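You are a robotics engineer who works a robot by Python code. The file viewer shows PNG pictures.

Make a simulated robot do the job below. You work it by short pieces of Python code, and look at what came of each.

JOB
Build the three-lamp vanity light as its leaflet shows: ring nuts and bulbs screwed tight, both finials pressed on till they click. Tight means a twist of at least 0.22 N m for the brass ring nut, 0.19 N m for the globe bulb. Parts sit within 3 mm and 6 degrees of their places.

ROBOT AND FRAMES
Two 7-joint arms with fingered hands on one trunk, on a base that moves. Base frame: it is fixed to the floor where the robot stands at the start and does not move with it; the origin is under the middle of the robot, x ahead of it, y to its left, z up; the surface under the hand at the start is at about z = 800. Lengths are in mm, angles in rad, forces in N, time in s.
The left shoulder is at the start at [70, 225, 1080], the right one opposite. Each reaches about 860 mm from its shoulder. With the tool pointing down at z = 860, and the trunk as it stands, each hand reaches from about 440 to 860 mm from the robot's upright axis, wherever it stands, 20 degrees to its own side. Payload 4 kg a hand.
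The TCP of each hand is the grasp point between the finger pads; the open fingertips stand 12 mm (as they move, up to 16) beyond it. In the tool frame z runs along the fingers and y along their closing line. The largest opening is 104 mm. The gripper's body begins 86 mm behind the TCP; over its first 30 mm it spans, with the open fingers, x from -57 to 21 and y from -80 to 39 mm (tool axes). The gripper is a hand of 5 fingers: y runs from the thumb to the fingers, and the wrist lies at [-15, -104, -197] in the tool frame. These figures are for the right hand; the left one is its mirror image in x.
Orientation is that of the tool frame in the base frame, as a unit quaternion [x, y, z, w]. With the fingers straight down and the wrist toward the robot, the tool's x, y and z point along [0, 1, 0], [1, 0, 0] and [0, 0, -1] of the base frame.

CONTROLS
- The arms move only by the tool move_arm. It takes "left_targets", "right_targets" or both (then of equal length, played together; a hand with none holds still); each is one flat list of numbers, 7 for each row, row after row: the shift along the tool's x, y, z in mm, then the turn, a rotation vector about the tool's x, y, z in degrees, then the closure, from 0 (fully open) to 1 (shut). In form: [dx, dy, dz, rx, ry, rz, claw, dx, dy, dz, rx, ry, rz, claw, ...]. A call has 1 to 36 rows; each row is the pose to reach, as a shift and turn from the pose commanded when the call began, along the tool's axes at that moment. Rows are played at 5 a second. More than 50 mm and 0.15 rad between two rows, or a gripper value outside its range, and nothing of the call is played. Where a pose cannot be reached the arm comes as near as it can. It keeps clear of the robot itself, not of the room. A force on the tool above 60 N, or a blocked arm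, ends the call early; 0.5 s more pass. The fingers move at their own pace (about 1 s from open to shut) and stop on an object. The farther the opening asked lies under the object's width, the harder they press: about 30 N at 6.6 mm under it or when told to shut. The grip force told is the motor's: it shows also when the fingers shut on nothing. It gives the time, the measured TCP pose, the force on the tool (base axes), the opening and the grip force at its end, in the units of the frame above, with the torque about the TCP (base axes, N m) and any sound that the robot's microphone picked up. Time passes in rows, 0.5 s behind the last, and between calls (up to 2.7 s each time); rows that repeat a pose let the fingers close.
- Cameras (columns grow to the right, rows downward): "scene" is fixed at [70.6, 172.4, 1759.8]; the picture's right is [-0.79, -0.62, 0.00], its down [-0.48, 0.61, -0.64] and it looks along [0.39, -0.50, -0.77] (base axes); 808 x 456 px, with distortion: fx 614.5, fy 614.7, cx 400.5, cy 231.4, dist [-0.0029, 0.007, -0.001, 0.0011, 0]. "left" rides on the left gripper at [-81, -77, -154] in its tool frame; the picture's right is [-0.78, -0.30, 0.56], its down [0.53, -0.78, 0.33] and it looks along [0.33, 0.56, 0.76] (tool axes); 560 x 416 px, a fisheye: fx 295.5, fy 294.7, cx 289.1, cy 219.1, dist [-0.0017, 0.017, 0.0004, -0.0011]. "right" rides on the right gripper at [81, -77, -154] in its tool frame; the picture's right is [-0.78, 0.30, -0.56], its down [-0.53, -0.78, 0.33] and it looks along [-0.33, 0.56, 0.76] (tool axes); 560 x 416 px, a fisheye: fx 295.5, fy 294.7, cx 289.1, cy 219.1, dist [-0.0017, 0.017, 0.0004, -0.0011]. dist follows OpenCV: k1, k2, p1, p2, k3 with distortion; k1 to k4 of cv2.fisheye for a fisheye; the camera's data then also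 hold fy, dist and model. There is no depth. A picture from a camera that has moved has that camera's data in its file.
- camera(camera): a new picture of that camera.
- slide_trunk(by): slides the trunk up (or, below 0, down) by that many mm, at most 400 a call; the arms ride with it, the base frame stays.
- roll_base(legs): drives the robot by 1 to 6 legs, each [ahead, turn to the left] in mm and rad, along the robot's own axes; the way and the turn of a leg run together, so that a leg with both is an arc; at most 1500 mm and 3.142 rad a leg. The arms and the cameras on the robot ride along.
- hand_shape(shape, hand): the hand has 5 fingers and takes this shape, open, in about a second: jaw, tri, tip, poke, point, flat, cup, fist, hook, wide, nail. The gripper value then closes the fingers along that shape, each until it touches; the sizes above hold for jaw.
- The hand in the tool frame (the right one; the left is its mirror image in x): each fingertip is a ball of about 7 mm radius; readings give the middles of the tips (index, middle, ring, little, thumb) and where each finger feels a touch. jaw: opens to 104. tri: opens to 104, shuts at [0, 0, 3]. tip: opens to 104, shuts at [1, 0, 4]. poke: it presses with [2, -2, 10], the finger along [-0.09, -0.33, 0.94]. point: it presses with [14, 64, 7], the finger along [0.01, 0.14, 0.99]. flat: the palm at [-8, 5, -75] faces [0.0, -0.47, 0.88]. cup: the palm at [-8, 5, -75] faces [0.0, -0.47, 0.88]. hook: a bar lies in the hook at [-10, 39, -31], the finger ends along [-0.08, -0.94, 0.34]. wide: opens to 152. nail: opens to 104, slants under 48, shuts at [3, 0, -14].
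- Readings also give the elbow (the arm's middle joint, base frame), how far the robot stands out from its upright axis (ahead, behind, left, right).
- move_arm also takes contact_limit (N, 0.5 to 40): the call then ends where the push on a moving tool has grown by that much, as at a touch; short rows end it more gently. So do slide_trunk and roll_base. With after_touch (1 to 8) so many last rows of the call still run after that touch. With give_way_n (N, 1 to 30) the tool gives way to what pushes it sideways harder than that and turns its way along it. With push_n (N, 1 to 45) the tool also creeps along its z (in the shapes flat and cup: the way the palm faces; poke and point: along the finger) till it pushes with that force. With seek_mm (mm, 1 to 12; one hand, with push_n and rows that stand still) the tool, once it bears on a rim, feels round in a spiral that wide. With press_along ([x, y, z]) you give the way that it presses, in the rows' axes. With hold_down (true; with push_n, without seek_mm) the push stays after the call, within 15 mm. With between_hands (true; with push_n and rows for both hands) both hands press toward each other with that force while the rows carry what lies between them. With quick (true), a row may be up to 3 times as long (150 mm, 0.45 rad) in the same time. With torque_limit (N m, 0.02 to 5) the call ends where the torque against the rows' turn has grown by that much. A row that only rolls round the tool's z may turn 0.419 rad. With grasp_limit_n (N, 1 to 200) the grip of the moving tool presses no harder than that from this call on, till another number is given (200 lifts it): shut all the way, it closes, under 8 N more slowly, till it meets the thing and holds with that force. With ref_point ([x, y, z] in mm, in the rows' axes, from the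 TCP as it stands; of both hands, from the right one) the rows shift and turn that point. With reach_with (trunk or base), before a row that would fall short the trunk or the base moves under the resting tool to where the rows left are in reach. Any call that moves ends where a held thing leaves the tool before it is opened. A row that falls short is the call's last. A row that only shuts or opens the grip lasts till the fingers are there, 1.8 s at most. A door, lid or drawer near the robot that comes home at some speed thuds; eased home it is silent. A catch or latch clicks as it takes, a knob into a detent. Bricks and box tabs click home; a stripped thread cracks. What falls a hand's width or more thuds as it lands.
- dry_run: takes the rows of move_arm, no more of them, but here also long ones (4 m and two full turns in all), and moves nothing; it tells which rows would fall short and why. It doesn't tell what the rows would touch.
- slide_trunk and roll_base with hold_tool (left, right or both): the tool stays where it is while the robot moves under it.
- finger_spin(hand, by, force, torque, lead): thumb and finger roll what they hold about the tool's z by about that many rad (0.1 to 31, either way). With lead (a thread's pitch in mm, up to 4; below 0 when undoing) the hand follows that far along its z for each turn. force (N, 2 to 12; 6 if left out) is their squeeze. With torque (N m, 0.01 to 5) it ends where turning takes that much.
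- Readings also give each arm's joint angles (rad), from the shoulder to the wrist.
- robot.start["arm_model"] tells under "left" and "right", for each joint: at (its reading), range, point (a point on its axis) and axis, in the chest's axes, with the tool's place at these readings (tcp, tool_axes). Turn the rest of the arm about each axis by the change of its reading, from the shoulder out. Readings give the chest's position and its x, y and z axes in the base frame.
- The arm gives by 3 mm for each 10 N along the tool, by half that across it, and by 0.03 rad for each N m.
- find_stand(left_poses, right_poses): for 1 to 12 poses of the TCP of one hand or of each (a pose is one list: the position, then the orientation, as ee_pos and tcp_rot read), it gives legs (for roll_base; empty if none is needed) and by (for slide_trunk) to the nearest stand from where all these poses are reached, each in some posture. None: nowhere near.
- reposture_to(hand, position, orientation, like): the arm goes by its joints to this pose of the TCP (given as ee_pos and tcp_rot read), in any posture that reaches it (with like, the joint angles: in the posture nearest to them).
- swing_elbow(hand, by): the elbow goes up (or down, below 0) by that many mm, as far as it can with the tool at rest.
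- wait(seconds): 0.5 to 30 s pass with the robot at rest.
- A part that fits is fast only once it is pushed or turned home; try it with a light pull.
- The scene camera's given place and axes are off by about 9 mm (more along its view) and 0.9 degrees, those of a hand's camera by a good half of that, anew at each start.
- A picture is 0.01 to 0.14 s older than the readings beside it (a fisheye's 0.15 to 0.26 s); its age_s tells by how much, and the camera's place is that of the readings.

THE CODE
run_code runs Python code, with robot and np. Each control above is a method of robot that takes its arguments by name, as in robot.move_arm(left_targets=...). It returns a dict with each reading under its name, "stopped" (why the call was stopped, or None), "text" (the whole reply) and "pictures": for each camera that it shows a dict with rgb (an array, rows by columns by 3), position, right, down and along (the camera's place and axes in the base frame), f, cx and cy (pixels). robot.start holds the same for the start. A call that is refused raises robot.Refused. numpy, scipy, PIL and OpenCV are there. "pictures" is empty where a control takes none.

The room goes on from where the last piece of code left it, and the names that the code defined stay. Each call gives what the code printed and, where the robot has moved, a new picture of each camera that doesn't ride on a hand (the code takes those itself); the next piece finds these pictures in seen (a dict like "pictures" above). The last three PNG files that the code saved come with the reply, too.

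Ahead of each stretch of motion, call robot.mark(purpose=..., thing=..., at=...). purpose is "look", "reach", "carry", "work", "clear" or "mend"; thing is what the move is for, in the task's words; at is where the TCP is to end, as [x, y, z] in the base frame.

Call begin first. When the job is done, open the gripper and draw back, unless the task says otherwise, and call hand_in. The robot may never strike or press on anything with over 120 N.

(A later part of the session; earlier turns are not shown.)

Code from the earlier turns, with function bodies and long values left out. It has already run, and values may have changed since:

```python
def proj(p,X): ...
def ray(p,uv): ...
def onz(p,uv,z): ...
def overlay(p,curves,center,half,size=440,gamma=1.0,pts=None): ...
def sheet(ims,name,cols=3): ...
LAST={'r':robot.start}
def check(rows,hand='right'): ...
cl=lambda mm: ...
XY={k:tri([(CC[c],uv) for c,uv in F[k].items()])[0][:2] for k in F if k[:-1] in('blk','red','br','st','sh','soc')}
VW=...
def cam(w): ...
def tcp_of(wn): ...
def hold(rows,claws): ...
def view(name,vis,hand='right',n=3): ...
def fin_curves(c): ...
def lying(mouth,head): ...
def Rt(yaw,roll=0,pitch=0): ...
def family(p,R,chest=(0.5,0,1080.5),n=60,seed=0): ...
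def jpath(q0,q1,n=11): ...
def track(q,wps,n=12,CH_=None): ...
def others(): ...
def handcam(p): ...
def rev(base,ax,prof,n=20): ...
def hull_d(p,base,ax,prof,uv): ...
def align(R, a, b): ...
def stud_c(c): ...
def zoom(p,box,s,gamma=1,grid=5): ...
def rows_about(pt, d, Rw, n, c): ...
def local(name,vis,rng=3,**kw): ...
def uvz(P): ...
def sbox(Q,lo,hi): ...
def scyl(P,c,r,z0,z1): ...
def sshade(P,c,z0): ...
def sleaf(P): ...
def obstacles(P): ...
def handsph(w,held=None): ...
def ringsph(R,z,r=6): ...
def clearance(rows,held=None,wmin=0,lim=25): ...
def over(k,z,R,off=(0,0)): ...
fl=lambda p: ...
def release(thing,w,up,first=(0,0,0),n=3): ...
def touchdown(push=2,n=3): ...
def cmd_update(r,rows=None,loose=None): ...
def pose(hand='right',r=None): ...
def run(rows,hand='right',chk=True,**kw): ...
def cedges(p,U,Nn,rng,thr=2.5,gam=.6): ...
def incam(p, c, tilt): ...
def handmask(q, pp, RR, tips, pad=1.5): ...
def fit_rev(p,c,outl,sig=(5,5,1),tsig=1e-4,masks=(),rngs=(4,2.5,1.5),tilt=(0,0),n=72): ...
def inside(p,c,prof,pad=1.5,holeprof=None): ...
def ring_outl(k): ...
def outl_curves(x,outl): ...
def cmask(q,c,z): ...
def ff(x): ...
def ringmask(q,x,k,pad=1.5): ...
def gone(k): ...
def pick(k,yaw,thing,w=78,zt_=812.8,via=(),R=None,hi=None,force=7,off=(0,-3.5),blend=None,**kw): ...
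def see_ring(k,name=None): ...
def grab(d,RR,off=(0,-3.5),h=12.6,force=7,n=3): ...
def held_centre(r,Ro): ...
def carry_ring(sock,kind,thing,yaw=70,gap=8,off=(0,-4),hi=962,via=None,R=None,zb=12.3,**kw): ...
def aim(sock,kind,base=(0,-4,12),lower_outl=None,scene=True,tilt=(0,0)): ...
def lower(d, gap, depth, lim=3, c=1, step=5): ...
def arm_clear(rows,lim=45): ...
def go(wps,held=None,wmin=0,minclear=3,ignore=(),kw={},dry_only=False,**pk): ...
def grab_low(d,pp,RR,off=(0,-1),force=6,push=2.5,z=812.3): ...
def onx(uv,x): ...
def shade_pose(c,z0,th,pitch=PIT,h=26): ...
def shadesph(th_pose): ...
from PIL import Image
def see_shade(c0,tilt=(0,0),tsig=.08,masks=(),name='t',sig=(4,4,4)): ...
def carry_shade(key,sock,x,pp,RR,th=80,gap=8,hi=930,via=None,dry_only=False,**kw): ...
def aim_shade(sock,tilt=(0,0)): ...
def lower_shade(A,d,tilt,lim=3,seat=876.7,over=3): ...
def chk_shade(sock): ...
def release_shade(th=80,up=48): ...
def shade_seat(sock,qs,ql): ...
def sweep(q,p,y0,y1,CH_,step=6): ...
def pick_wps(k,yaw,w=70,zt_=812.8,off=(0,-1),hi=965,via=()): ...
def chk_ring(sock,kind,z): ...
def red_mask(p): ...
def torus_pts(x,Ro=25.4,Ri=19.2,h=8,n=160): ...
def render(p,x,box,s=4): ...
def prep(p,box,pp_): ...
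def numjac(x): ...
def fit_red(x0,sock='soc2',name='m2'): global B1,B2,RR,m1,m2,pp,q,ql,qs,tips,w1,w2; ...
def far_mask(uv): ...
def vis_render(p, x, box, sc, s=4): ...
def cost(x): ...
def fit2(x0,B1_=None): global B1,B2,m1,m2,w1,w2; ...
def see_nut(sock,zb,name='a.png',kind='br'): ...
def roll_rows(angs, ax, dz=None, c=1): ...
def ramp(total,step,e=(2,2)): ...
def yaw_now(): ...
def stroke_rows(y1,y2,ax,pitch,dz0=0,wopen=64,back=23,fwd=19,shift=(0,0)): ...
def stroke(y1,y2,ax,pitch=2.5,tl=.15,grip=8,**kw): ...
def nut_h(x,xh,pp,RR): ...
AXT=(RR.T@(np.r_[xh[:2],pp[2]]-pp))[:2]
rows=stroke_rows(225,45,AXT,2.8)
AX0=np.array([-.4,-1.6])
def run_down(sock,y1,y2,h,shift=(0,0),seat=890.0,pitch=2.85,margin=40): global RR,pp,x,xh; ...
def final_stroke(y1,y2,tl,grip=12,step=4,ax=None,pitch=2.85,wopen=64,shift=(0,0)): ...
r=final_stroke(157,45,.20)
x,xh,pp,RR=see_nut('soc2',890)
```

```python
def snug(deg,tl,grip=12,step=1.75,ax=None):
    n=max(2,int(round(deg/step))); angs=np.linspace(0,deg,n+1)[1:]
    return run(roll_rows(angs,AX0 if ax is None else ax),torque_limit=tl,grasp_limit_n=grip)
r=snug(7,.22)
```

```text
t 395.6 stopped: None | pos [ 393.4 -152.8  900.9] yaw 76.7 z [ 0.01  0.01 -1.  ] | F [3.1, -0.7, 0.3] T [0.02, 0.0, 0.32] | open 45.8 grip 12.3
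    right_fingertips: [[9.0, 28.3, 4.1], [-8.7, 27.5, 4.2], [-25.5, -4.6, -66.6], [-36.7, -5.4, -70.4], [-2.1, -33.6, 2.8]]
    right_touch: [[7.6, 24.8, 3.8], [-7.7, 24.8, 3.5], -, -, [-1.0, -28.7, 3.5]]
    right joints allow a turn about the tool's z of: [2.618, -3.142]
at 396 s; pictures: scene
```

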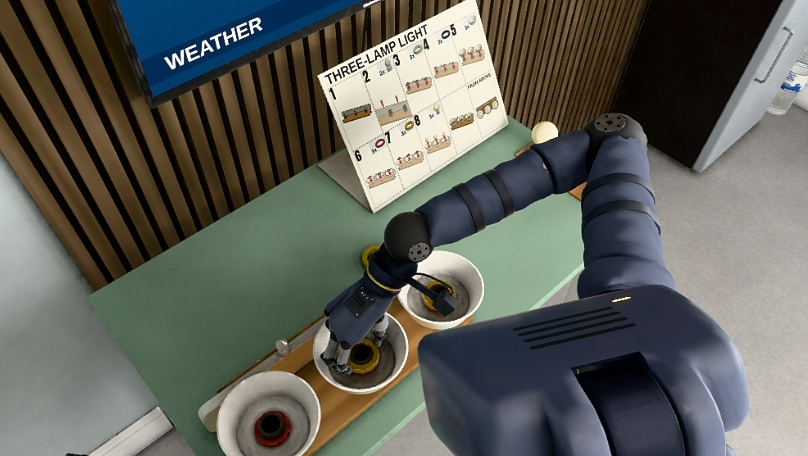

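```python
gone('br3')
r=release('brass ring nut',64,62)
for yaw in (80,100,120):
    wps,tgt=pick_wps('br1',yaw,w=74,off=(0,-1.5)); print(yaw); go(wps,blend=[50,0],dry_only=True)
CH=np.array(LAST['r']['chest position']); q0=np.array(LAST['r']['right_joint angles'])
q1=track(q0,[(np.r_[XY['br1'],960],110),(np.r_[XY['br1'],813],110),(np.r_[XY['br1'],960],110),(np.r_[XY['soc1'],960],210),(np.r_[XY['soc1'],910],210)])
for o_ in (sweep(q1,np.r_[XY['soc1'],905],210,260,CH,step=5)[::-1]+sweep(q1,np.r_[XY['soc1'],905],210,-70,CH,step=5))[::3]: print(o_[0],o_[1],o_[2].round(),o_[3].round())
```

```text
t 397.7 stopped: None | pos [ 392.4 -153.6  962.9] yaw 76.2 z [ 0.01  0.01 -1.  ] | F [0.1, 0.0, 0.0] T [-0.01, -0.03, -0.03] | open 63.5 grip 0.1
    right_fingertips: [[9.0, 39.2, 3.9], [-8.6, 39.0, 3.7], [-25.0, -7.7, -54.5], [-37.2, -9.0, -62.0], [0.5, -40.0, 3.3]]
    right joints allow a turn about the tool's z of: [0.873, -3.142]
80
11 rows; clearance {} arm {} elbow to [ 251. -498. 1132.] [ 1.3   1.03 -1.7   1.19  2.28 -1.06 -1.55]
(True, 'every row is in reach')
100
11 rows; clearance {'board': (18.4, 11, [9.0, 44.0, 4.0])} arm {} elbow to [ 282. -472. 1125.] [ 1.3   0.91 -1.69  1.    2.28 -1.32 -1.86]
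(True, 'every row is in reach')
120
11 rows; clearance {'bar': (13.1, 10, [9.0, 52.0, -20.0]), 'board': (6.1, 11, [9.0, 44.0, 4.0])} arm {} elbow to [ 312. -442. 1119.] [ 1.31  0.78 -1.7   0.83  2.21 -1.55 -2.15]
(True, 'every row is in reach')
True [ 540. -365.  960.] [ 1.56  0.95 -1.65  1.09  2.24 -1.63 -1.79] elbow [ 281. -481. 1181.] wrist [ 590. -458. 1157.]
True [ 540. -365.  813.] [ 1.29  0.83 -1.68  0.9   2.24 -1.45 -2.01] elbow [ 298. -456. 1119.] wrist [ 589. -458. 1010.]
True [ 540. -365.  960.] [ 1.56  0.95 -1.65  1.09  2.24 -1.63 -1.79] elbow [ 281. -481. 1182.] wrist [ 589. -458. 1157.]
True [419.  14. 960.] [ 1.58  0.02 -1.67  1.33  2.07 -1.93 -2.3 ] elbow [ 402. -213. 1186.] wrist [ 502.   80. 1157.]
True [419.  14. 910.] [ 1.5   0.01 -1.72  1.3   2.   -1.87 -2.34] elbow [ 401. -209. 1159.] wrist [ 502.   80. 1107.]
260.0 [ 1.57 -0.08 -1.83  1.48  1.7  -1.95 -2.97] [ 399. -180. 1180.] [ 423.  120. 1102.]
245.0 [ 1.54 -0.07 -1.8   1.4   1.8  -1.96 -2.79] [ 399. -183. 1172.] [ 450.  116. 1102.]
230.0 [ 1.52 -0.04 -1.77  1.34  1.89 -1.93 -2.6 ] [ 400. -191. 1164.] [ 475.  104. 1102.]
215.0 [ 1.5  -0.01 -1.74  1.3   1.97 -1.88 -2.41] [ 400. -203. 1158.] [ 497.   87. 1102.]
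205.0 [ 1.49  0.03 -1.72  1.3   2.02 -1.84 -2.28] [ 401. -214. 1155.] [ 508.   72. 1102.]
190.0 [ 1.47  0.09 -1.69  1.32  2.07 -1.74 -2.08] [ 400. -235. 1151.] [ 520.   47. 1102.]
175.0 [ 1.46  0.17 -1.67  1.36  2.11 -1.62 -1.87] [ 398. -260. 1147.] [ 525.   20. 1102.]
160.0 [ 1.45  0.25 -1.66  1.44  2.12 -1.48 -1.67] [ 394. -287. 1145.] [ 523.   -7. 1102.]
145.0 [ 1.45  0.33 -1.66  1.53  2.11 -1.31 -1.45] [ 387. -314. 1146.] [ 514.  -33. 1102.]
130.0 [ 1.46  0.41 -1.68  1.64  2.06 -1.14 -1.21] [ 380. -339. 1149.] [ 498.  -56. 1102.]
115.0 [ 1.49  0.48 -1.72  1.75  1.97 -0.95 -0.93] [ 371. -361. 1157.] [ 477.  -74. 1102.]
100.0 [ 1.54  0.53 -1.79  1.86  1.82 -0.77 -0.58] [ 365. -376. 1172.] [ 452.  -86. 1102.]
85.0 [ 1.62  0.55 -1.89  1.97  1.55 -0.64 -0.09] [ 362. -382. 1192.] [ 425.  -91. 1102.]
70.0 [ 1.63  0.56 -1.91  2.06  1.18 -0.67  0.46] [ 362. -383. 1195.] [ 398.  -89. 1102.]
55.0 [ 1.57  0.55 -1.85  2.14  0.91 -0.86  0.89] [ 363. -381. 1178.] [ 372.  -80. 1102.]
40.0 [ 1.51  0.51 -1.81  2.18  0.76 -1.09  1.21] [ 369. -368. 1164.] [ 349.  -64. 1102.]
25.0 [ 1.48  0.44 -1.78  2.2   0.7  -1.32  1.48] [ 377. -347. 1152.] [ 331.  -43. 1102.]
10.0 [ 1.44  0.35 -1.75  2.18  0.7  -1.54  1.72] [ 385. -320. 1142.] [ 319.  -19. 1102.]
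-5.0 [ 1.41  0.26 -1.72  2.13  0.74 -1.75  1.94] [ 391. -291. 1130.] [ 314.    8. 1102.]
-20.0 [ 1.36  0.18 -1.67  2.05  0.79 -1.93  2.14] [ 392. -265. 1116.] [ 316.   36. 1102.]
-35.0 [ 1.43  0.1  -1.72  1.95  0.97 -1.98  2.42] [ 398. -238. 1137.] [ 325.   62. 1102.]
-50.0 [ 1.51  0.03 -1.77  1.85  1.17 -1.98  2.67] [ 401. -215. 1160.] [ 341.   85. 1102.]
-65.0 [ 1.54 -0.02 -1.8   1.73  1.35 -1.98  2.89] [ 401. -197. 1172.] [ 361.  103. 1102.]
at 398 s; pictures: scene
```

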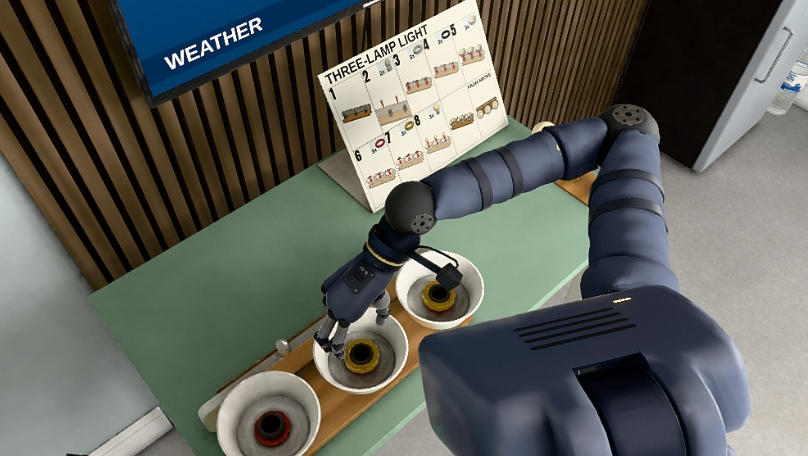

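```python
r=pick('br1',92,'brass ring nut',w=72,off=(0,-1.5),hi=964,blend=[55,0])
```

```text
11 rows; clearance {'board': (24.3, 11, [9.0, 43.0, 4.0])} arm {} elbow to [ 269. -483. 1128.] [ 1.3   0.96 -1.69  1.08  2.29 -1.22 -1.74]
t 400.3 stopped: None | pos [ 538.1 -363.5  816.5] yaw 91.8 z [-0.  0. -1.] | F [-0.2, 0.9, -0.4] T [0.02, 0.01, 0.01] | open 70.7 grip 0.1
    right_fingertips: [[8.8, 42.9, 3.7], [-9.0, 43.2, 3.8], [-25.0, -7.7, -54.5], [-37.2, -9.0, -62.0], [0.2, -43.6, 2.1]]
    right joints allow a turn about the tool's z of: [0.873, -1.571]
   q [1.306, 0.956, -1.7, 1.073, 2.295, -1.222, -1.737] elbow [269.1, -486.2, 1128.7]
at 400 s; pictures: scene
```

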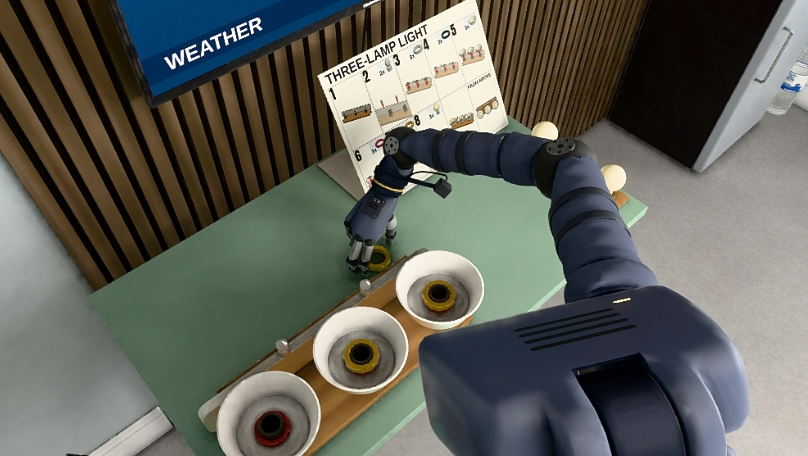

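```python
d,pp,RR=see_ring('br1')
assert np.hypot(*(RR.T@d)[:2])<6
d[2]=800-(pp[2]+pose()[0][2])/2
r=grab(d,RR,off=(0,-1.5),h=12.6,force=7)
rows=carry_ring('soc1','br','brass ring nut',yaw=200,off=(0,-2),zb=12,hi=964,gap=6,dry_only=True)
```

```text
ring at [ 538.79 -364.53  799.85] map [ 539.69 -364.89] in tool [ 0.11 -1.8  16.91] res 0.43 tcp [ 538.89 -362.78  816.77]
t 402.5 stopped: None | pos [ 537.8 -363.8  812.6] yaw 91.8 z [-0.  0. -1.] | F [0.3, 1.8, 0.3] T [0.02, -0.05, -0.02] | open 48.3 grip 6.2
    right_fingertips: [[9.0, 31.2, 3.5], [-8.7, 32.0, 4.1], [-25.2, -7.4, -60.8], [-36.1, -7.3, -65.8], [-0.1, -33.2, 3.9]]
    right_touch: [[8.4, 25.9, 4.0], [-8.0, 26.8, 4.3], -, -, [0.9, -26.8, 3.2]]
    right joints allow a turn about the tool's z of: [0.873, -1.571]
21 rows; clearance {'board': (22.5, 1, [21.0, 0.0, 7.0]), 'soc1': (4.9, 21, [10.0, -18.0, 7.0]), 'sh1': (20.5, 21, [-9.0, 44.0, -20.0])} arm {} elbow to [ 399. -222. 1165.] [ 1.52  0.05 -1.71  1.32  2.08 -1.82 -2.2 ]
(True, 'every row is in reach')
at 402 s; pictures: scene, a.png
```

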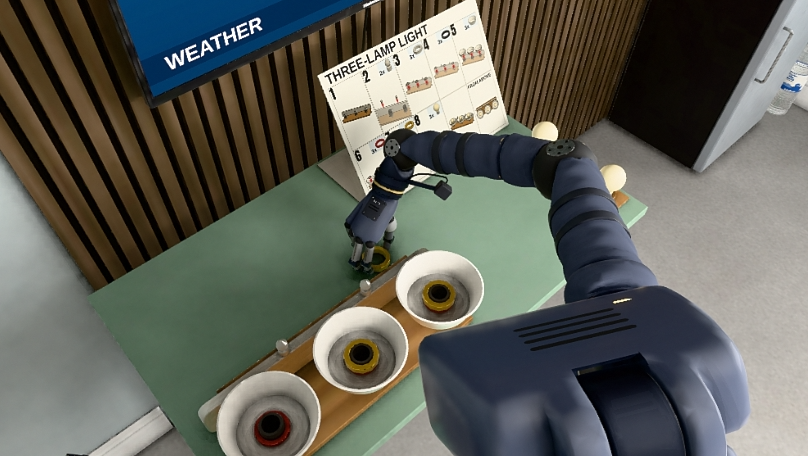

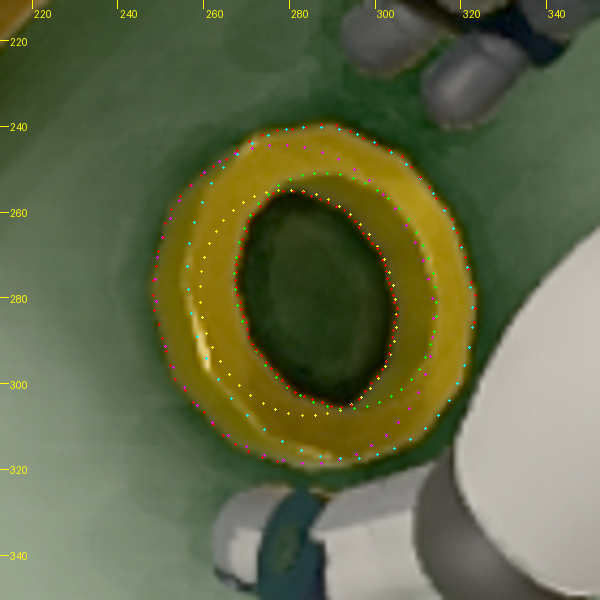

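```python
r=carry_ring('soc1','br','brass ring nut',yaw=200,off=(0,-1.5),zb=12,hi=964,gap=6)
```

```text
21 rows; clearance {'board': (22.5, 1, [21.0, 0.0, 7.0]), 'soc1': (4.9, 21, [10.0, -18.0, 7.0]), 'sh1': (20.9, 21, [-9.0, 44.0, -20.0])} arm {} elbow to [ 399. -222. 1165.] [ 1.52  0.05 -1.71  1.31  2.08 -1.82 -2.2 ]
t 407.3 stopped: None | pos [414.7  15.8 922.2] yaw -160.2 z [-0. -0. -1.] | F [-0.1, -0.3, -0.8] T [0.04, 0.01, 0.01] | open 48.2 grip 6.6
    right_fingertips: [[9.0, 31.2, 3.5], [-8.6, 31.2, 3.2], [-25.3, -3.5, -66.0], [-37.4, -6.3, -69.1], [-0.1, -33.2, 3.9]]
    right_touch: [[7.3, 25.9, 3.7], [-6.9, 27.2, 4.2], -, -, [0.1, -28.3, 2.4]]
    right joints allow a turn about the tool's z of: [2.094, -1.047]
   q [1.527, 0.051, -1.714, 1.319, 2.084, -1.81, -2.19] elbow [400.7, -223.9, 1168.3]
at 407 s; pictures: scene
```

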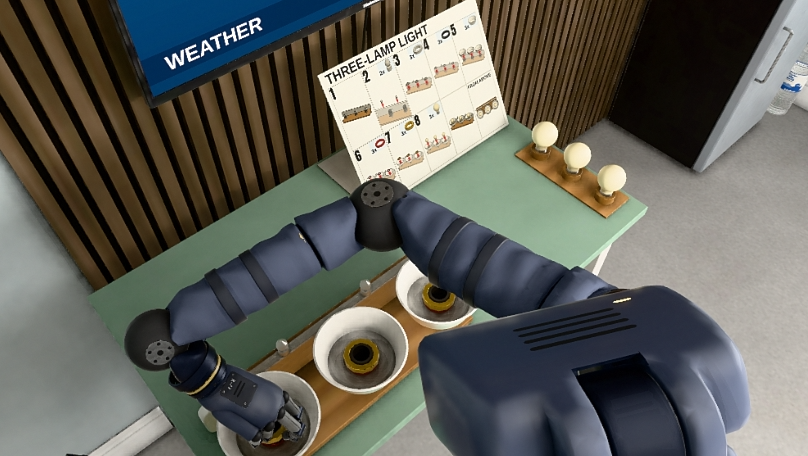

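```python
A=aim('soc1','br',base=(0,-1.5,11.5),lower_outl=889); print(A['a'],A['b'],pose()[0])
```

```text
tcp [415.13  16.11 922.64] ring [416.24  16.2  912.53] tilt [ 0.14 -1.35] res 0.34 in tool [ 0.28 -1.1  10.11]
  socket-ring by tube [ 1.53 -2.21] along -2.4 across 1.3 res 0.35 n 37
  socket-ring by hole [ 2.04 -2.58] along -3.0 across 1.4 res 0.21 n 30
  socket-ring by map [ 2.43 -0.94] along -2.6 across -0.3 res 0.00 n 0
  socket-ring by scene [ 4.13 -1.84] along -4.5 across -0.2 res 0.51 n 70
[-0.89  0.45] [-0.45 -0.89] [416.58  15.03 922.35]
at 407 s; pictures: a.png
```

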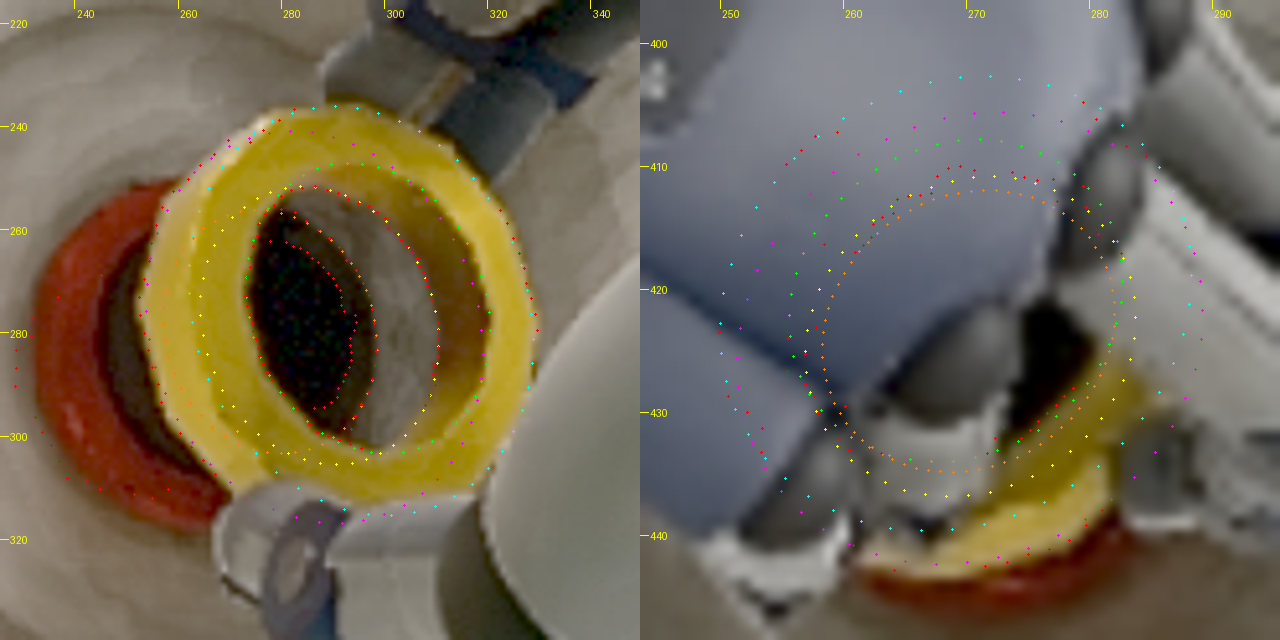

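```python
robot.mark(purpose='carry',thing='brass ring nut',at=fl(np.r_[XY['soc1'],911]))
r=lower((2.3,-2.5),6,16,lim=3,step=3)
```

```text
t 409.7 stopped: stopped in row 9 (right hand): the force on the tool changed by as much as was asked; the commanded pose now lies on the row's line, as far along as the tool got | pos [419.   12.2 911.1] yaw -160.2 z [ 0. -0. -1.] | F [0.6, 0.4, 0.4] T [-0.01, 0.01, 0.06] | open 48.2 grip 7.4
    right_fingertips: [[9.0, 31.2, 3.5], [-8.6, 31.2, 3.2], [-25.3, -3.5, -66.0], [-37.4, -6.3, -69.1], [-0.1, -33.2, 3.9]]
    right_touch: [[7.0, 26.3, 3.4], [-6.6, 26.6, 4.2], -, -, [-0.2, -26.9, 3.3]]
    right joints allow a turn about the tool's z of: [2.094, -1.047]
    stopped in row 9 (right hand): the force on the tool changed by as much as was asked; the commanded pose now lies on the row's line, as far along as the tool got
at 410 s; pictures: scene
```

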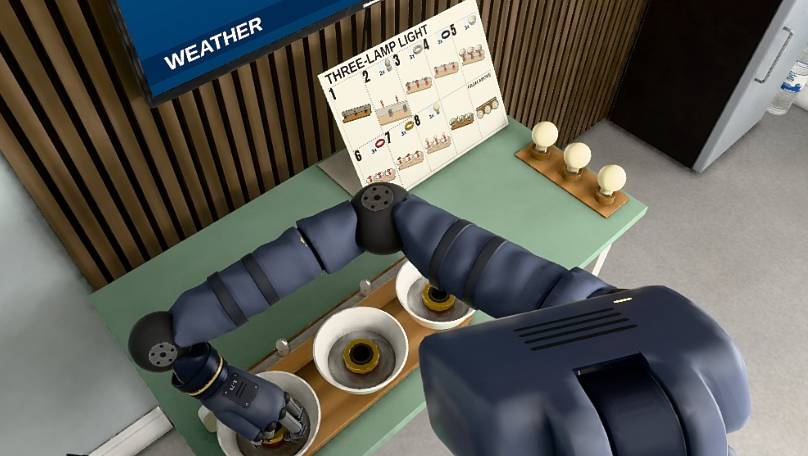

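```python
x,xh,pp,RR=see_nut('soc1',900)
AXT=(RR.T@(np.r_[xh[:2],pp[2]]-pp))[:2]
rows=np.array(roll_rows(ramp(yaw_now()-2,16),AXT)); print(check(rows),arm_clear(rows))
```

```text
nut [419.72  13.29 900.68] tilt [-0.63 -1.58] res 0.28 | bore [418.68  13.59] res 0.22 along 1.1 across 0.2 -> bottom if concentric 899.3 | tcp [418.76  13.16 910.59] axis in tool [-0.43 -0.06]
(True, 'every row is in reach') ({}, array([ 1.53,  0.29, -1.8 ,  2.16,  0.79, -1.59,  1.9 ]), array([ 391.14, -300.72, 1167.07]))
at 410 s; pictures: scene, a.png
```

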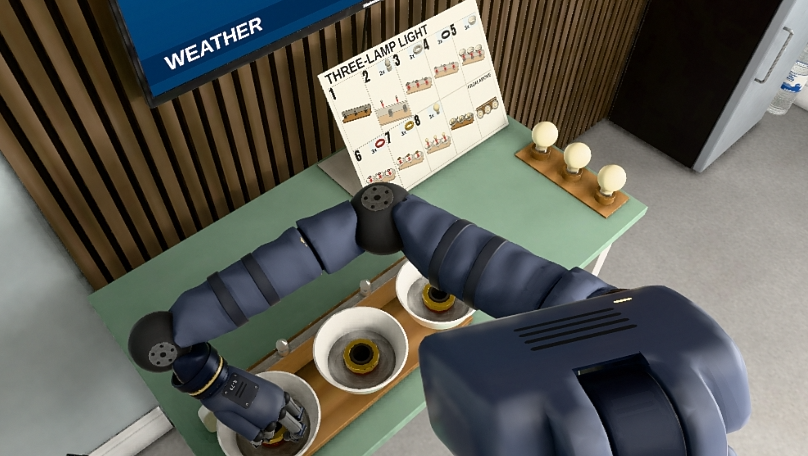

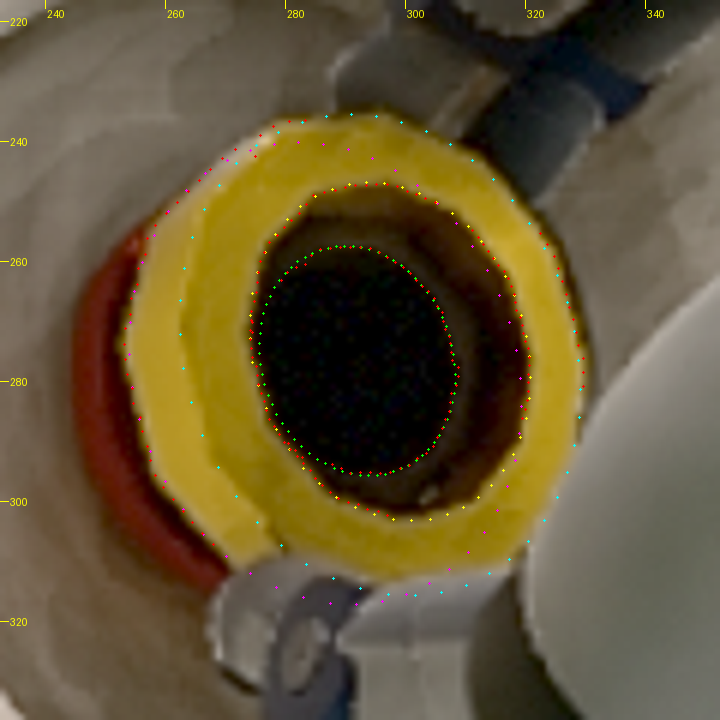

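```python
robot.mark(purpose='work',thing='brass ring nut',at=fl(np.r_[XY['soc1'],901.5]))
rows=roll_rows(ramp(yaw_now()+6,16),(-.4,-.4))
r=run(rows,push_n=3,torque_limit=0.2); print(r['right_joint angles'],r['right_elbow'])
x,xh,pp,RR=see_nut('soc1',898); h=nut_h(x,xh,pp,RR)
AXT=(RR.T@(np.r_[xh[:2],pp[2]]-pp))[:2]; print(h,AXT)
rows=stroke_rows(220,-8,AXT,2.8); print(len(rows),check(rows),clearance(rows,wmin=48),arm_clear(rows))
```

```text
t 413.2 stopped: None | pos [419.4  12.8 908.9] yaw -6.1 z [ 0.  0. -1.] | F [-3.3, -1.5, 2.0] T [0.02, 0.06, 0.01] | open 47.8 grip 7.2
    right_fingertips: [[9.0, 29.6, 4.2], [-9.2, 31.1, 2.8], [-25.3, -3.5, -66.0], [-37.4, -6.3, -69.1], [-0.8, -32.4, 3.3]]
    right_touch: [[8.1, 25.3, 4.2], [-6.7, 26.0, 2.7], -, -, [-0.5, -27.6, 2.7]]
    right joints allow a turn about the tool's z of: [1.222, -4.538]
[1.297, 0.269, -1.606, 2.122, 0.674, -1.836, 1.857] [380.9, -293.4, 1095.2]
nut [417.49  14.55 899.34] tilt [0.65 1.48] res 0.27 | bore [418.7   13.67] res 0.18 along 1.4 across 0.4 -> bottom if concentric 897.4 | tcp [419.21  13.78 908.44] axis in tool [-0.16 -0.5 ]
897.3591327248713 [-0.16 -0.5 ]
27 (True, 'every row is in reach') {'soc1': (np.float64(2.6), 13, [0.0, -31.0, 3.0]), 'sh1': (np.float64(9.8), 4, [9.0, 48.0, -20.0])} ({}, array([ 1.46,  0.24, -1.75,  2.11,  0.79, -1.74,  2.02]), array([ 392.08, -284.9 , 1145.7 ]))
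at 413 s; pictures: scene, a.png
```

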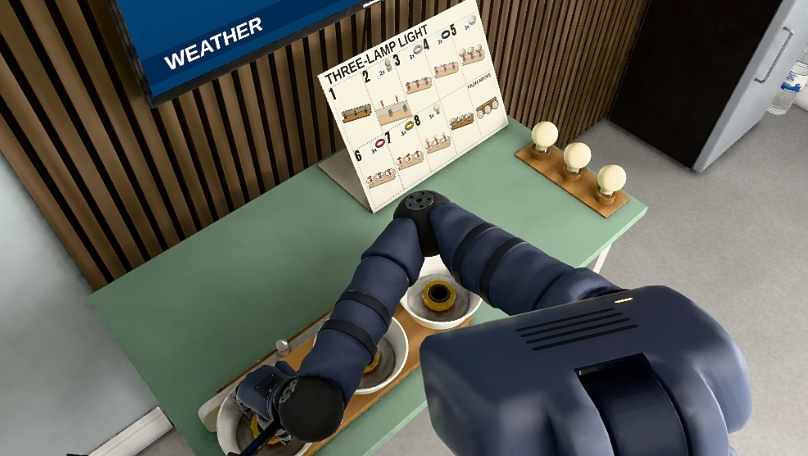

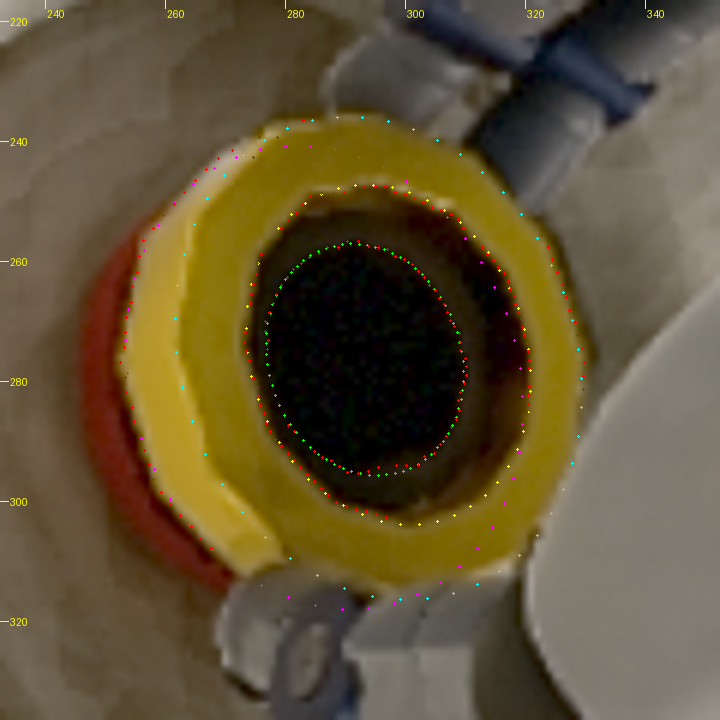

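```python
h=run_down('soc1',216,-2,h,shift=(0,.4))
```

```text
t 421.2 stopped: None | pos [420.2  12.  906. ] yaw -1.9 z [ 0.  0. -1.] | F [2.3, 0.0, 0.6] T [-0.04, -0.02, 0.01] | open 46.4 grip 8.2
    right_fingertips: [[9.0, 28.5, 4.5], [-8.6, 29.4, 4.5], [-25.5, -5.1, -64.7], [-36.7, -5.1, -70.3], [-0.5, -35.3, 2.7]]
    right_touch: [[7.9, 24.2, 3.3], [-6.9, 24.3, 4.3], -, -, [1.7, -29.0, 2.9]]
    right joints allow a turn about the tool's z of: [1.222, -1.396]
   26 rows q [1.501, 0.272, -1.789, 2.14, 0.782, -1.646, 1.95] elbow [391.9, -296.5, 1155.1]
nut [418.31  13.69 897.79] tilt [0.65 0.57] res 0.24 | bore [419.32  12.66] res 0.17 along 1.4 across 0.1 -> bottom if concentric 895.9 | tcp [420.83  12.74 906.4 ] axis in tool [-0.13 -1.51]
t 429.5 stopped: None | pos [420.8  14.3 904.6] yaw -1.9 z [ 0. -0. -1.] | F [-0.7, -0.5, 0.3] T [-0.04, -0.01, 0.07] | open 47.1 grip 7.9
    right_fingertips: [[9.0, 28.5, 4.5], [-8.6, 29.4, 4.5], [-25.5, -5.1, -64.7], [-36.7, -5.1, -71.6], [-0.6, -35.0, 3.5]]
    right_touch: [[8.2, 24.3, 3.8], [-6.7, 24.8, 4.5], -, -, [-0.2, -29.8, 2.7]]
    right joints allow a turn about the tool's z of: [1.222, -1.222]
   26 rows q [1.574, 0.25, -1.854, 2.135, 0.82, -1.592, 2.004] elbow [394.0, -286.6, 1176.4]
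nut [418.    15.12 895.26] tilt [0.54 0.75] res 0.27 | bore [418.71  14.6 ] res 0.17 along 0.9 across 0.2 -> bottom if concentric 894.1 | tcp [420.99  14.88 904.33] axis in tool [-0.36 -2.27]
t 438.1 stopped: None | pos [420.2  14.  903.2] yaw -2.1 z [-0. -0. -1.] | F [3.2, 1.7, 0.7] T [-0.04, -0.03, 0.03] | open 47.6 grip 7.8
    right_fingertips: [[9.0, 28.5, 4.5], [-8.0, 29.7, 3.5], [-25.1, -5.4, -65.7], [-36.7, -5.1, -71.6], [-0.6, -35.0, 3.5]]
    right_touch: [[7.0, 25.3, 3.9], [-6.4, 24.6, 4.2], -, -, [-0.3, -29.2, 3.3]]
    right joints allow a turn about the tool's z of: [1.222, -1.222]
   26 rows q [1.543, 0.255, -1.834, 2.131, 0.803, -1.613, 1.988] elbow [396.7, -289.7, 1169.7]
nut [417.04  14.13 894.37] tilt [0.65 1.05] res 0.23 | bore [418.19  12.94] res 0.13 along 1.7 across 0.1 -> bottom if concentric 892.2 | tcp [420.21  14.2  902.75] axis in tool [-1.34 -1.97]
t 446.7 stopped: None | pos [420.3  15.3 900. ] yaw -1.9 z [ 0. -0. -1.] | F [0.8, 3.3, 1.0] T [0.04, -0.02, 0.02] | open 48.0 grip 8.3
    right_fingertips: [[9.0, 28.5, 4.5], [-8.0, 29.3, 3.7], [-25.2, -4.9, -64.8], [-37.6, -5.9, -70.3], [0.6, -34.1, 2.6]]
    right_touch: [[7.4, 25.0, 3.6], [-8.0, 24.9, 3.4], -, -, [-0.1, -29.0, 3.6]]
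    right joints allow a turn about the tool's z of: [1.222, -1.396]
   26 rows q [1.51, 0.26, -1.817, 2.131, 0.778, -1.63, 1.969] elbow [394.1, -292.9, 1161.5]
nut [417.83  14.48 892.38] tilt [1.27 0.73] res 0.20 | bore [418.85  13.4 ] res 0.14 along 1.5 across 0.1 -> bottom if concentric 890.4 | tcp [420.55  14.39 900.84] axis in tool [-1.05 -1.66]
height 890.3579991056581 angle left 45.22093966207697
at 447 s; pictures: scene, a.png
```

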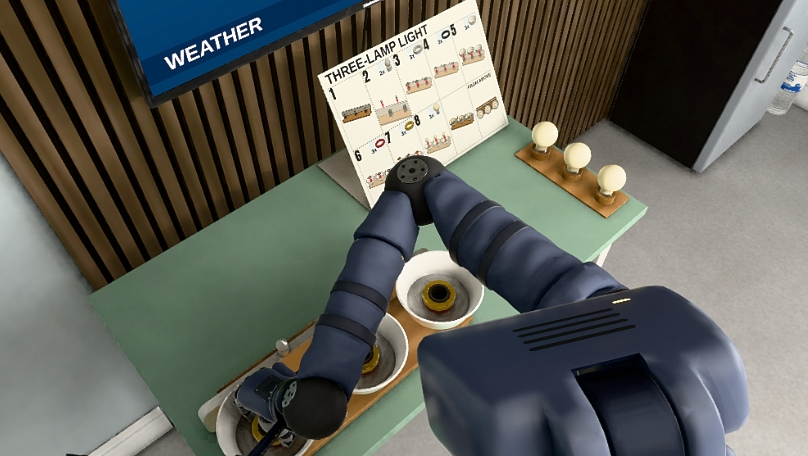

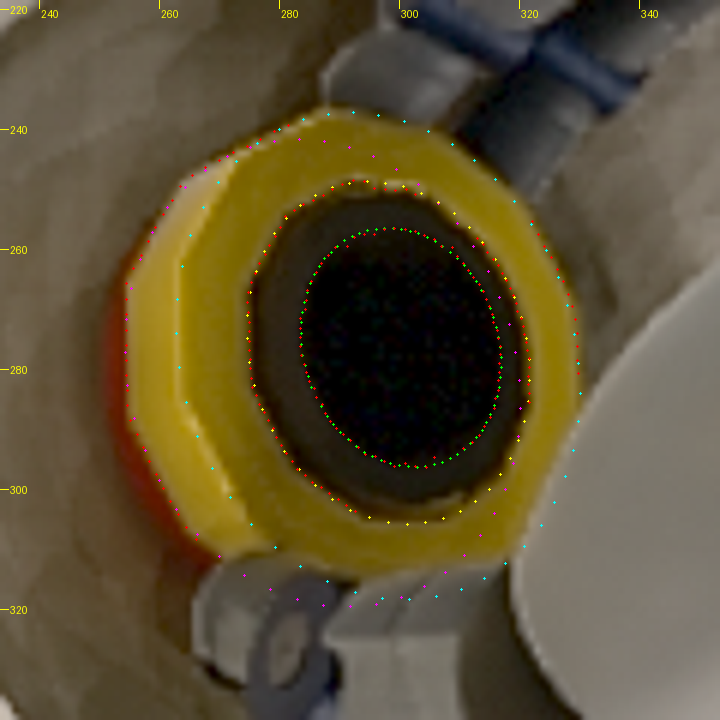

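```python
r=final_stroke(98,-8,.27,shift=(-.3,.2))
x,xh,pp,RR=see_nut('soc1',890)
```

```text
t 455.5 stopped: stopped in row 25 (right hand): the torque grew by the amount asked; the commanded pose is now the measured one | pos [419.8  15.8 900.3] yaw 37.9 z [ 0.  0. -1.] | F [-1.8, 1.1, -0.2] T [0.0, 0.04, 0.22] | open 45.8 grip 12.2
    right_fingertips: [[8.7, 28.3, 4.3], [-9.6, 30.1, 3.5], [-25.0, -4.2, -66.2], [-36.6, -5.5, -71.0], [0.6, -34.1, 2.6]]
    right_touch: [[6.4, 24.3, 3.4], [-9.5, 25.3, 4.1], -, -, [0.2, -28.2, 3.1]]
    right joints allow a turn about the tool's z of: [1.92, -0.698]
    stopped in row 25 (right hand): the torque grew by the amount asked; the commanded pose is now the measured one
nut [417.4   14.17 892.47] tilt [0.02 1.21] res 0.21 | bore [419.21  13.94] res 0.13 along 1.8 across 0.0 -> bottom if concentric 890.1 | tcp [419.52  15.99 900.87] axis in tool [-1.44 -1.51]
at 456 s; pictures: scene, a.png
```

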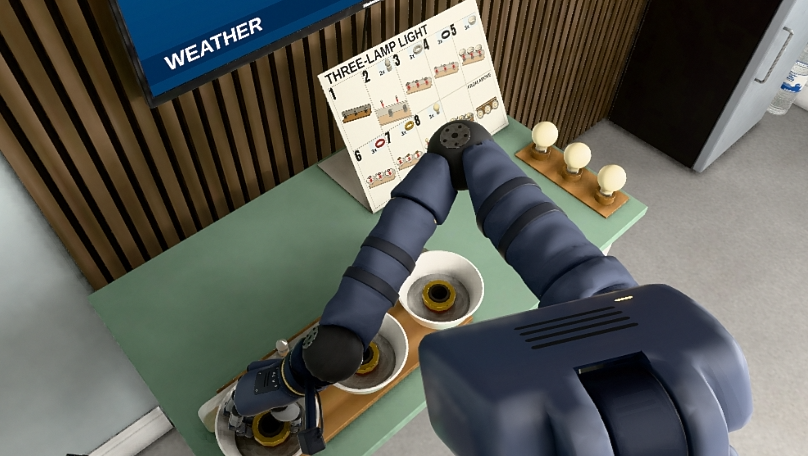

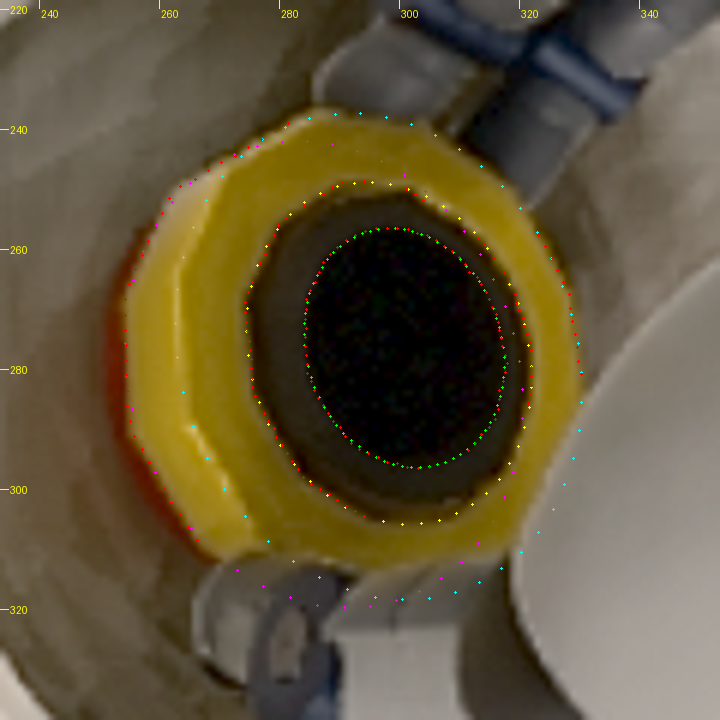

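```python
r=snug(4.5,.2,step=1.5)
qs,ql=others()
ims=[zoom(qs,(505,112,645,222),7,grid=10)]
ims[0].save('b1.png')
sheet([overlay(cam('r3'),[],np.array([300,-810,830.]),110,700),overlay(cam('sh3a'),[],np.array([380,-825,830.]),110,700)],'b2.png',2)
print(list(VW))
```

```text
t 456.4 stopped: None | pos [418.1  17.7 900.8] yaw 33.7 z [ 0.    0.01 -1.  ] | F [-1.9, 1.9, 0.5] T [0.04, -0.01, 0.39] | open 45.8 grip 12.5
    right_fingertips: [[8.7, 28.3, 4.3], [-9.6, 30.1, 3.5], [-25.0, -4.2, -66.2], [-36.6, -5.5, -71.0], [0.6, -34.1, 2.6]]
    right_touch: [[5.7, 23.6, 4.7], [-9.7, 24.3, 4.0], -, -, [-0.6, -28.8, 2.5]]
    right joints allow a turn about the tool's z of: [1.745, -0.698]
['S0', 's1', 'R0', 'L0', 'r1', 'l1', 'r2', 'r3', 'r4', 'r5', 'r6', 'l2', 'r8', 'r10', 'r11', 'l3', 'r14', 'sh3a', 'l4', 'l5', 'm1', 'm2', 'm4', 'n3', 'b3']
at 456 s; pictures: scene, b1.png, b2.png
```

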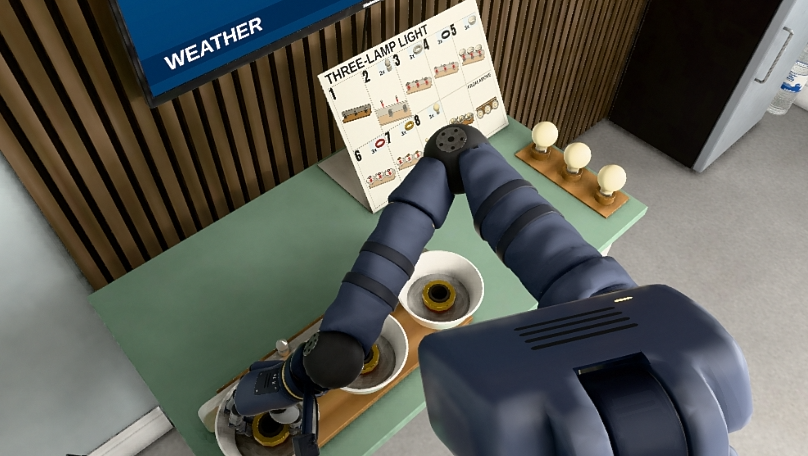

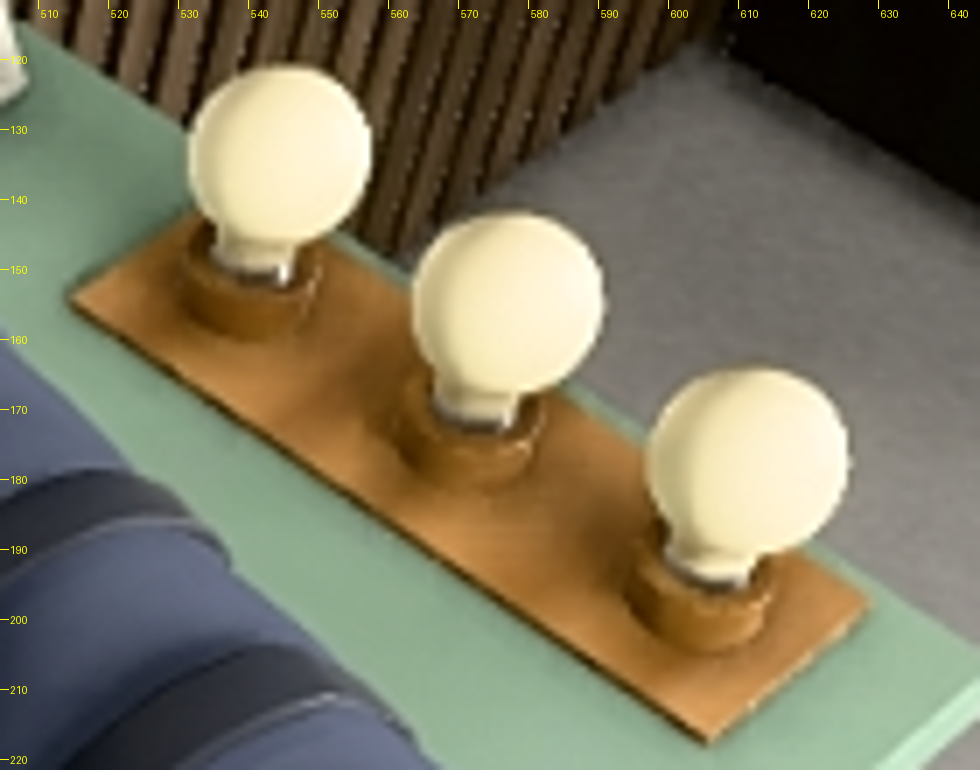

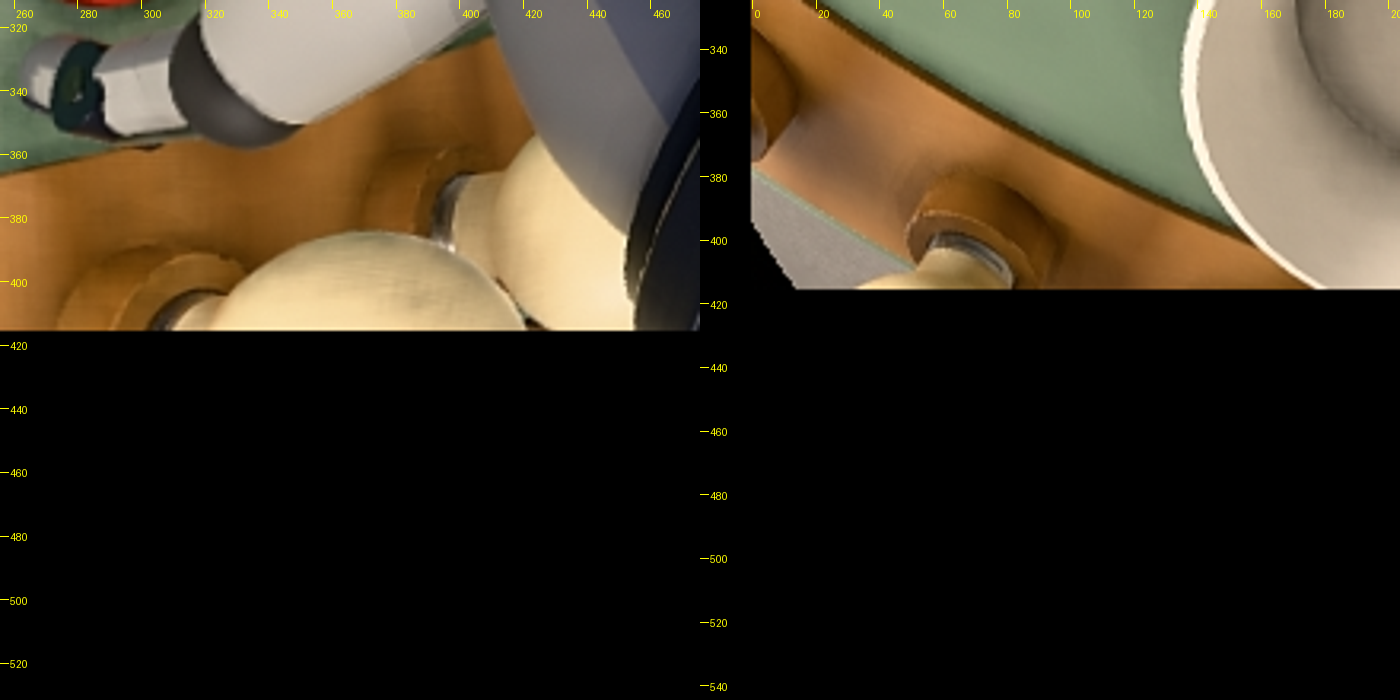

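```python
def sph_pts(p,c,R,n=72):
    v=np.array(c,float)-np.array(p['position']); D=np.linalg.norm(v); v/=D; a=np.cross(v,[0,0,1.]); a/=np.linalg.norm(a); b=np.cross(a,v)
    t=np.linspace(0,2*np.pi,n,endpoint=False)[:,None]
    return np.array(c)-v*R*R/D+R*np.sqrt(1-R*R/D/D)*(np.cos(t)*a+np.sin(t)*b),np.sin(t[:,0])
def sph_edges(p,c,R,rng,masks=(),lo=-.55,n=90):
    P_,sn=sph_pts(p,c,R,n); U=proj(p,P_); Nn=np.roll(U,-1,0)-np.roll(U,1,0); Nn=np.c_[Nn[:,1],-Nn[:,0]]; Nn/=np.linalg.norm(Nn,axis=1)[:,None]
    k=sn>lo
    for m_ in masks: k&=~m_(U)
    return cedges(p,U[k],Nn[k],rng)
def sph_res(p,E,c,R):
    if not len(E): return np.zeros(0)
    rr=ray(p,E); v=np.array(c)-np.array(p['position']); D=np.linalg.norm(v)
    return (np.arccos(np.clip(rr@v/D,-1,1))-np.arcsin(R/D))*p['f']
q3=cam('r3')
# starting values from the scene rays
uvs=[(544.5,134),(577,155),(611.5,177.5)]
for z in (850,860,870): print(z,onz(qs,uvs,z).round(1).tolist())
print('rack corners',onz(qs,[(514.5,154),(605.5,217.5),(628.5,197.5)],803).round(1))
print('collar tops',[onz(qs,[(540.3,149.5),(571.8,171),(604.8,194)],z).round(1).tolist() for z in (815,820,825)])
ims=[]
for nm in ('r3','b3'): ims.append(Image.fromarray(VW[nm]['p']['rgb']).resize((840,624)))
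T=Image.new('RGB',(1680,624)); [T.paste(im,(840*i,0)) for i,im in enumerate(ims)]; T.save('b2.png')
```

```text
850 [[446.0, -837.2, 850.0], [357.8, -823.2, 850.0], [269.5, -808.6, 850.0]]
860 [[441.9, -826.3, 860.0], [354.7, -812.4, 860.0], [267.3, -797.9, 860.0]]
870 [[437.8, -815.3, 870.0], [351.5, -801.6, 870.0], [265.1, -787.3, 870.0]]
rack corners [[ 484.3 -787.3  803. ]
 [ 237.4 -745.2  803. ]
 [ 224.8 -827.3  803. ]]
collar tops [[[441.7, -824.5, 815.0], [353.7, -809.0, 815.0], [266.3, -792.5, 815.0]], [[439.7, -819.3, 820.0], [352.2, -803.9, 820.0], [265.3, -787.4, 820.0]], [[437.8, -814.1, 825.0], [350.7, -798.8, 825.0], [264.2, -782.4, 825.0]]]
at 456 s; pictures: b2.png
```

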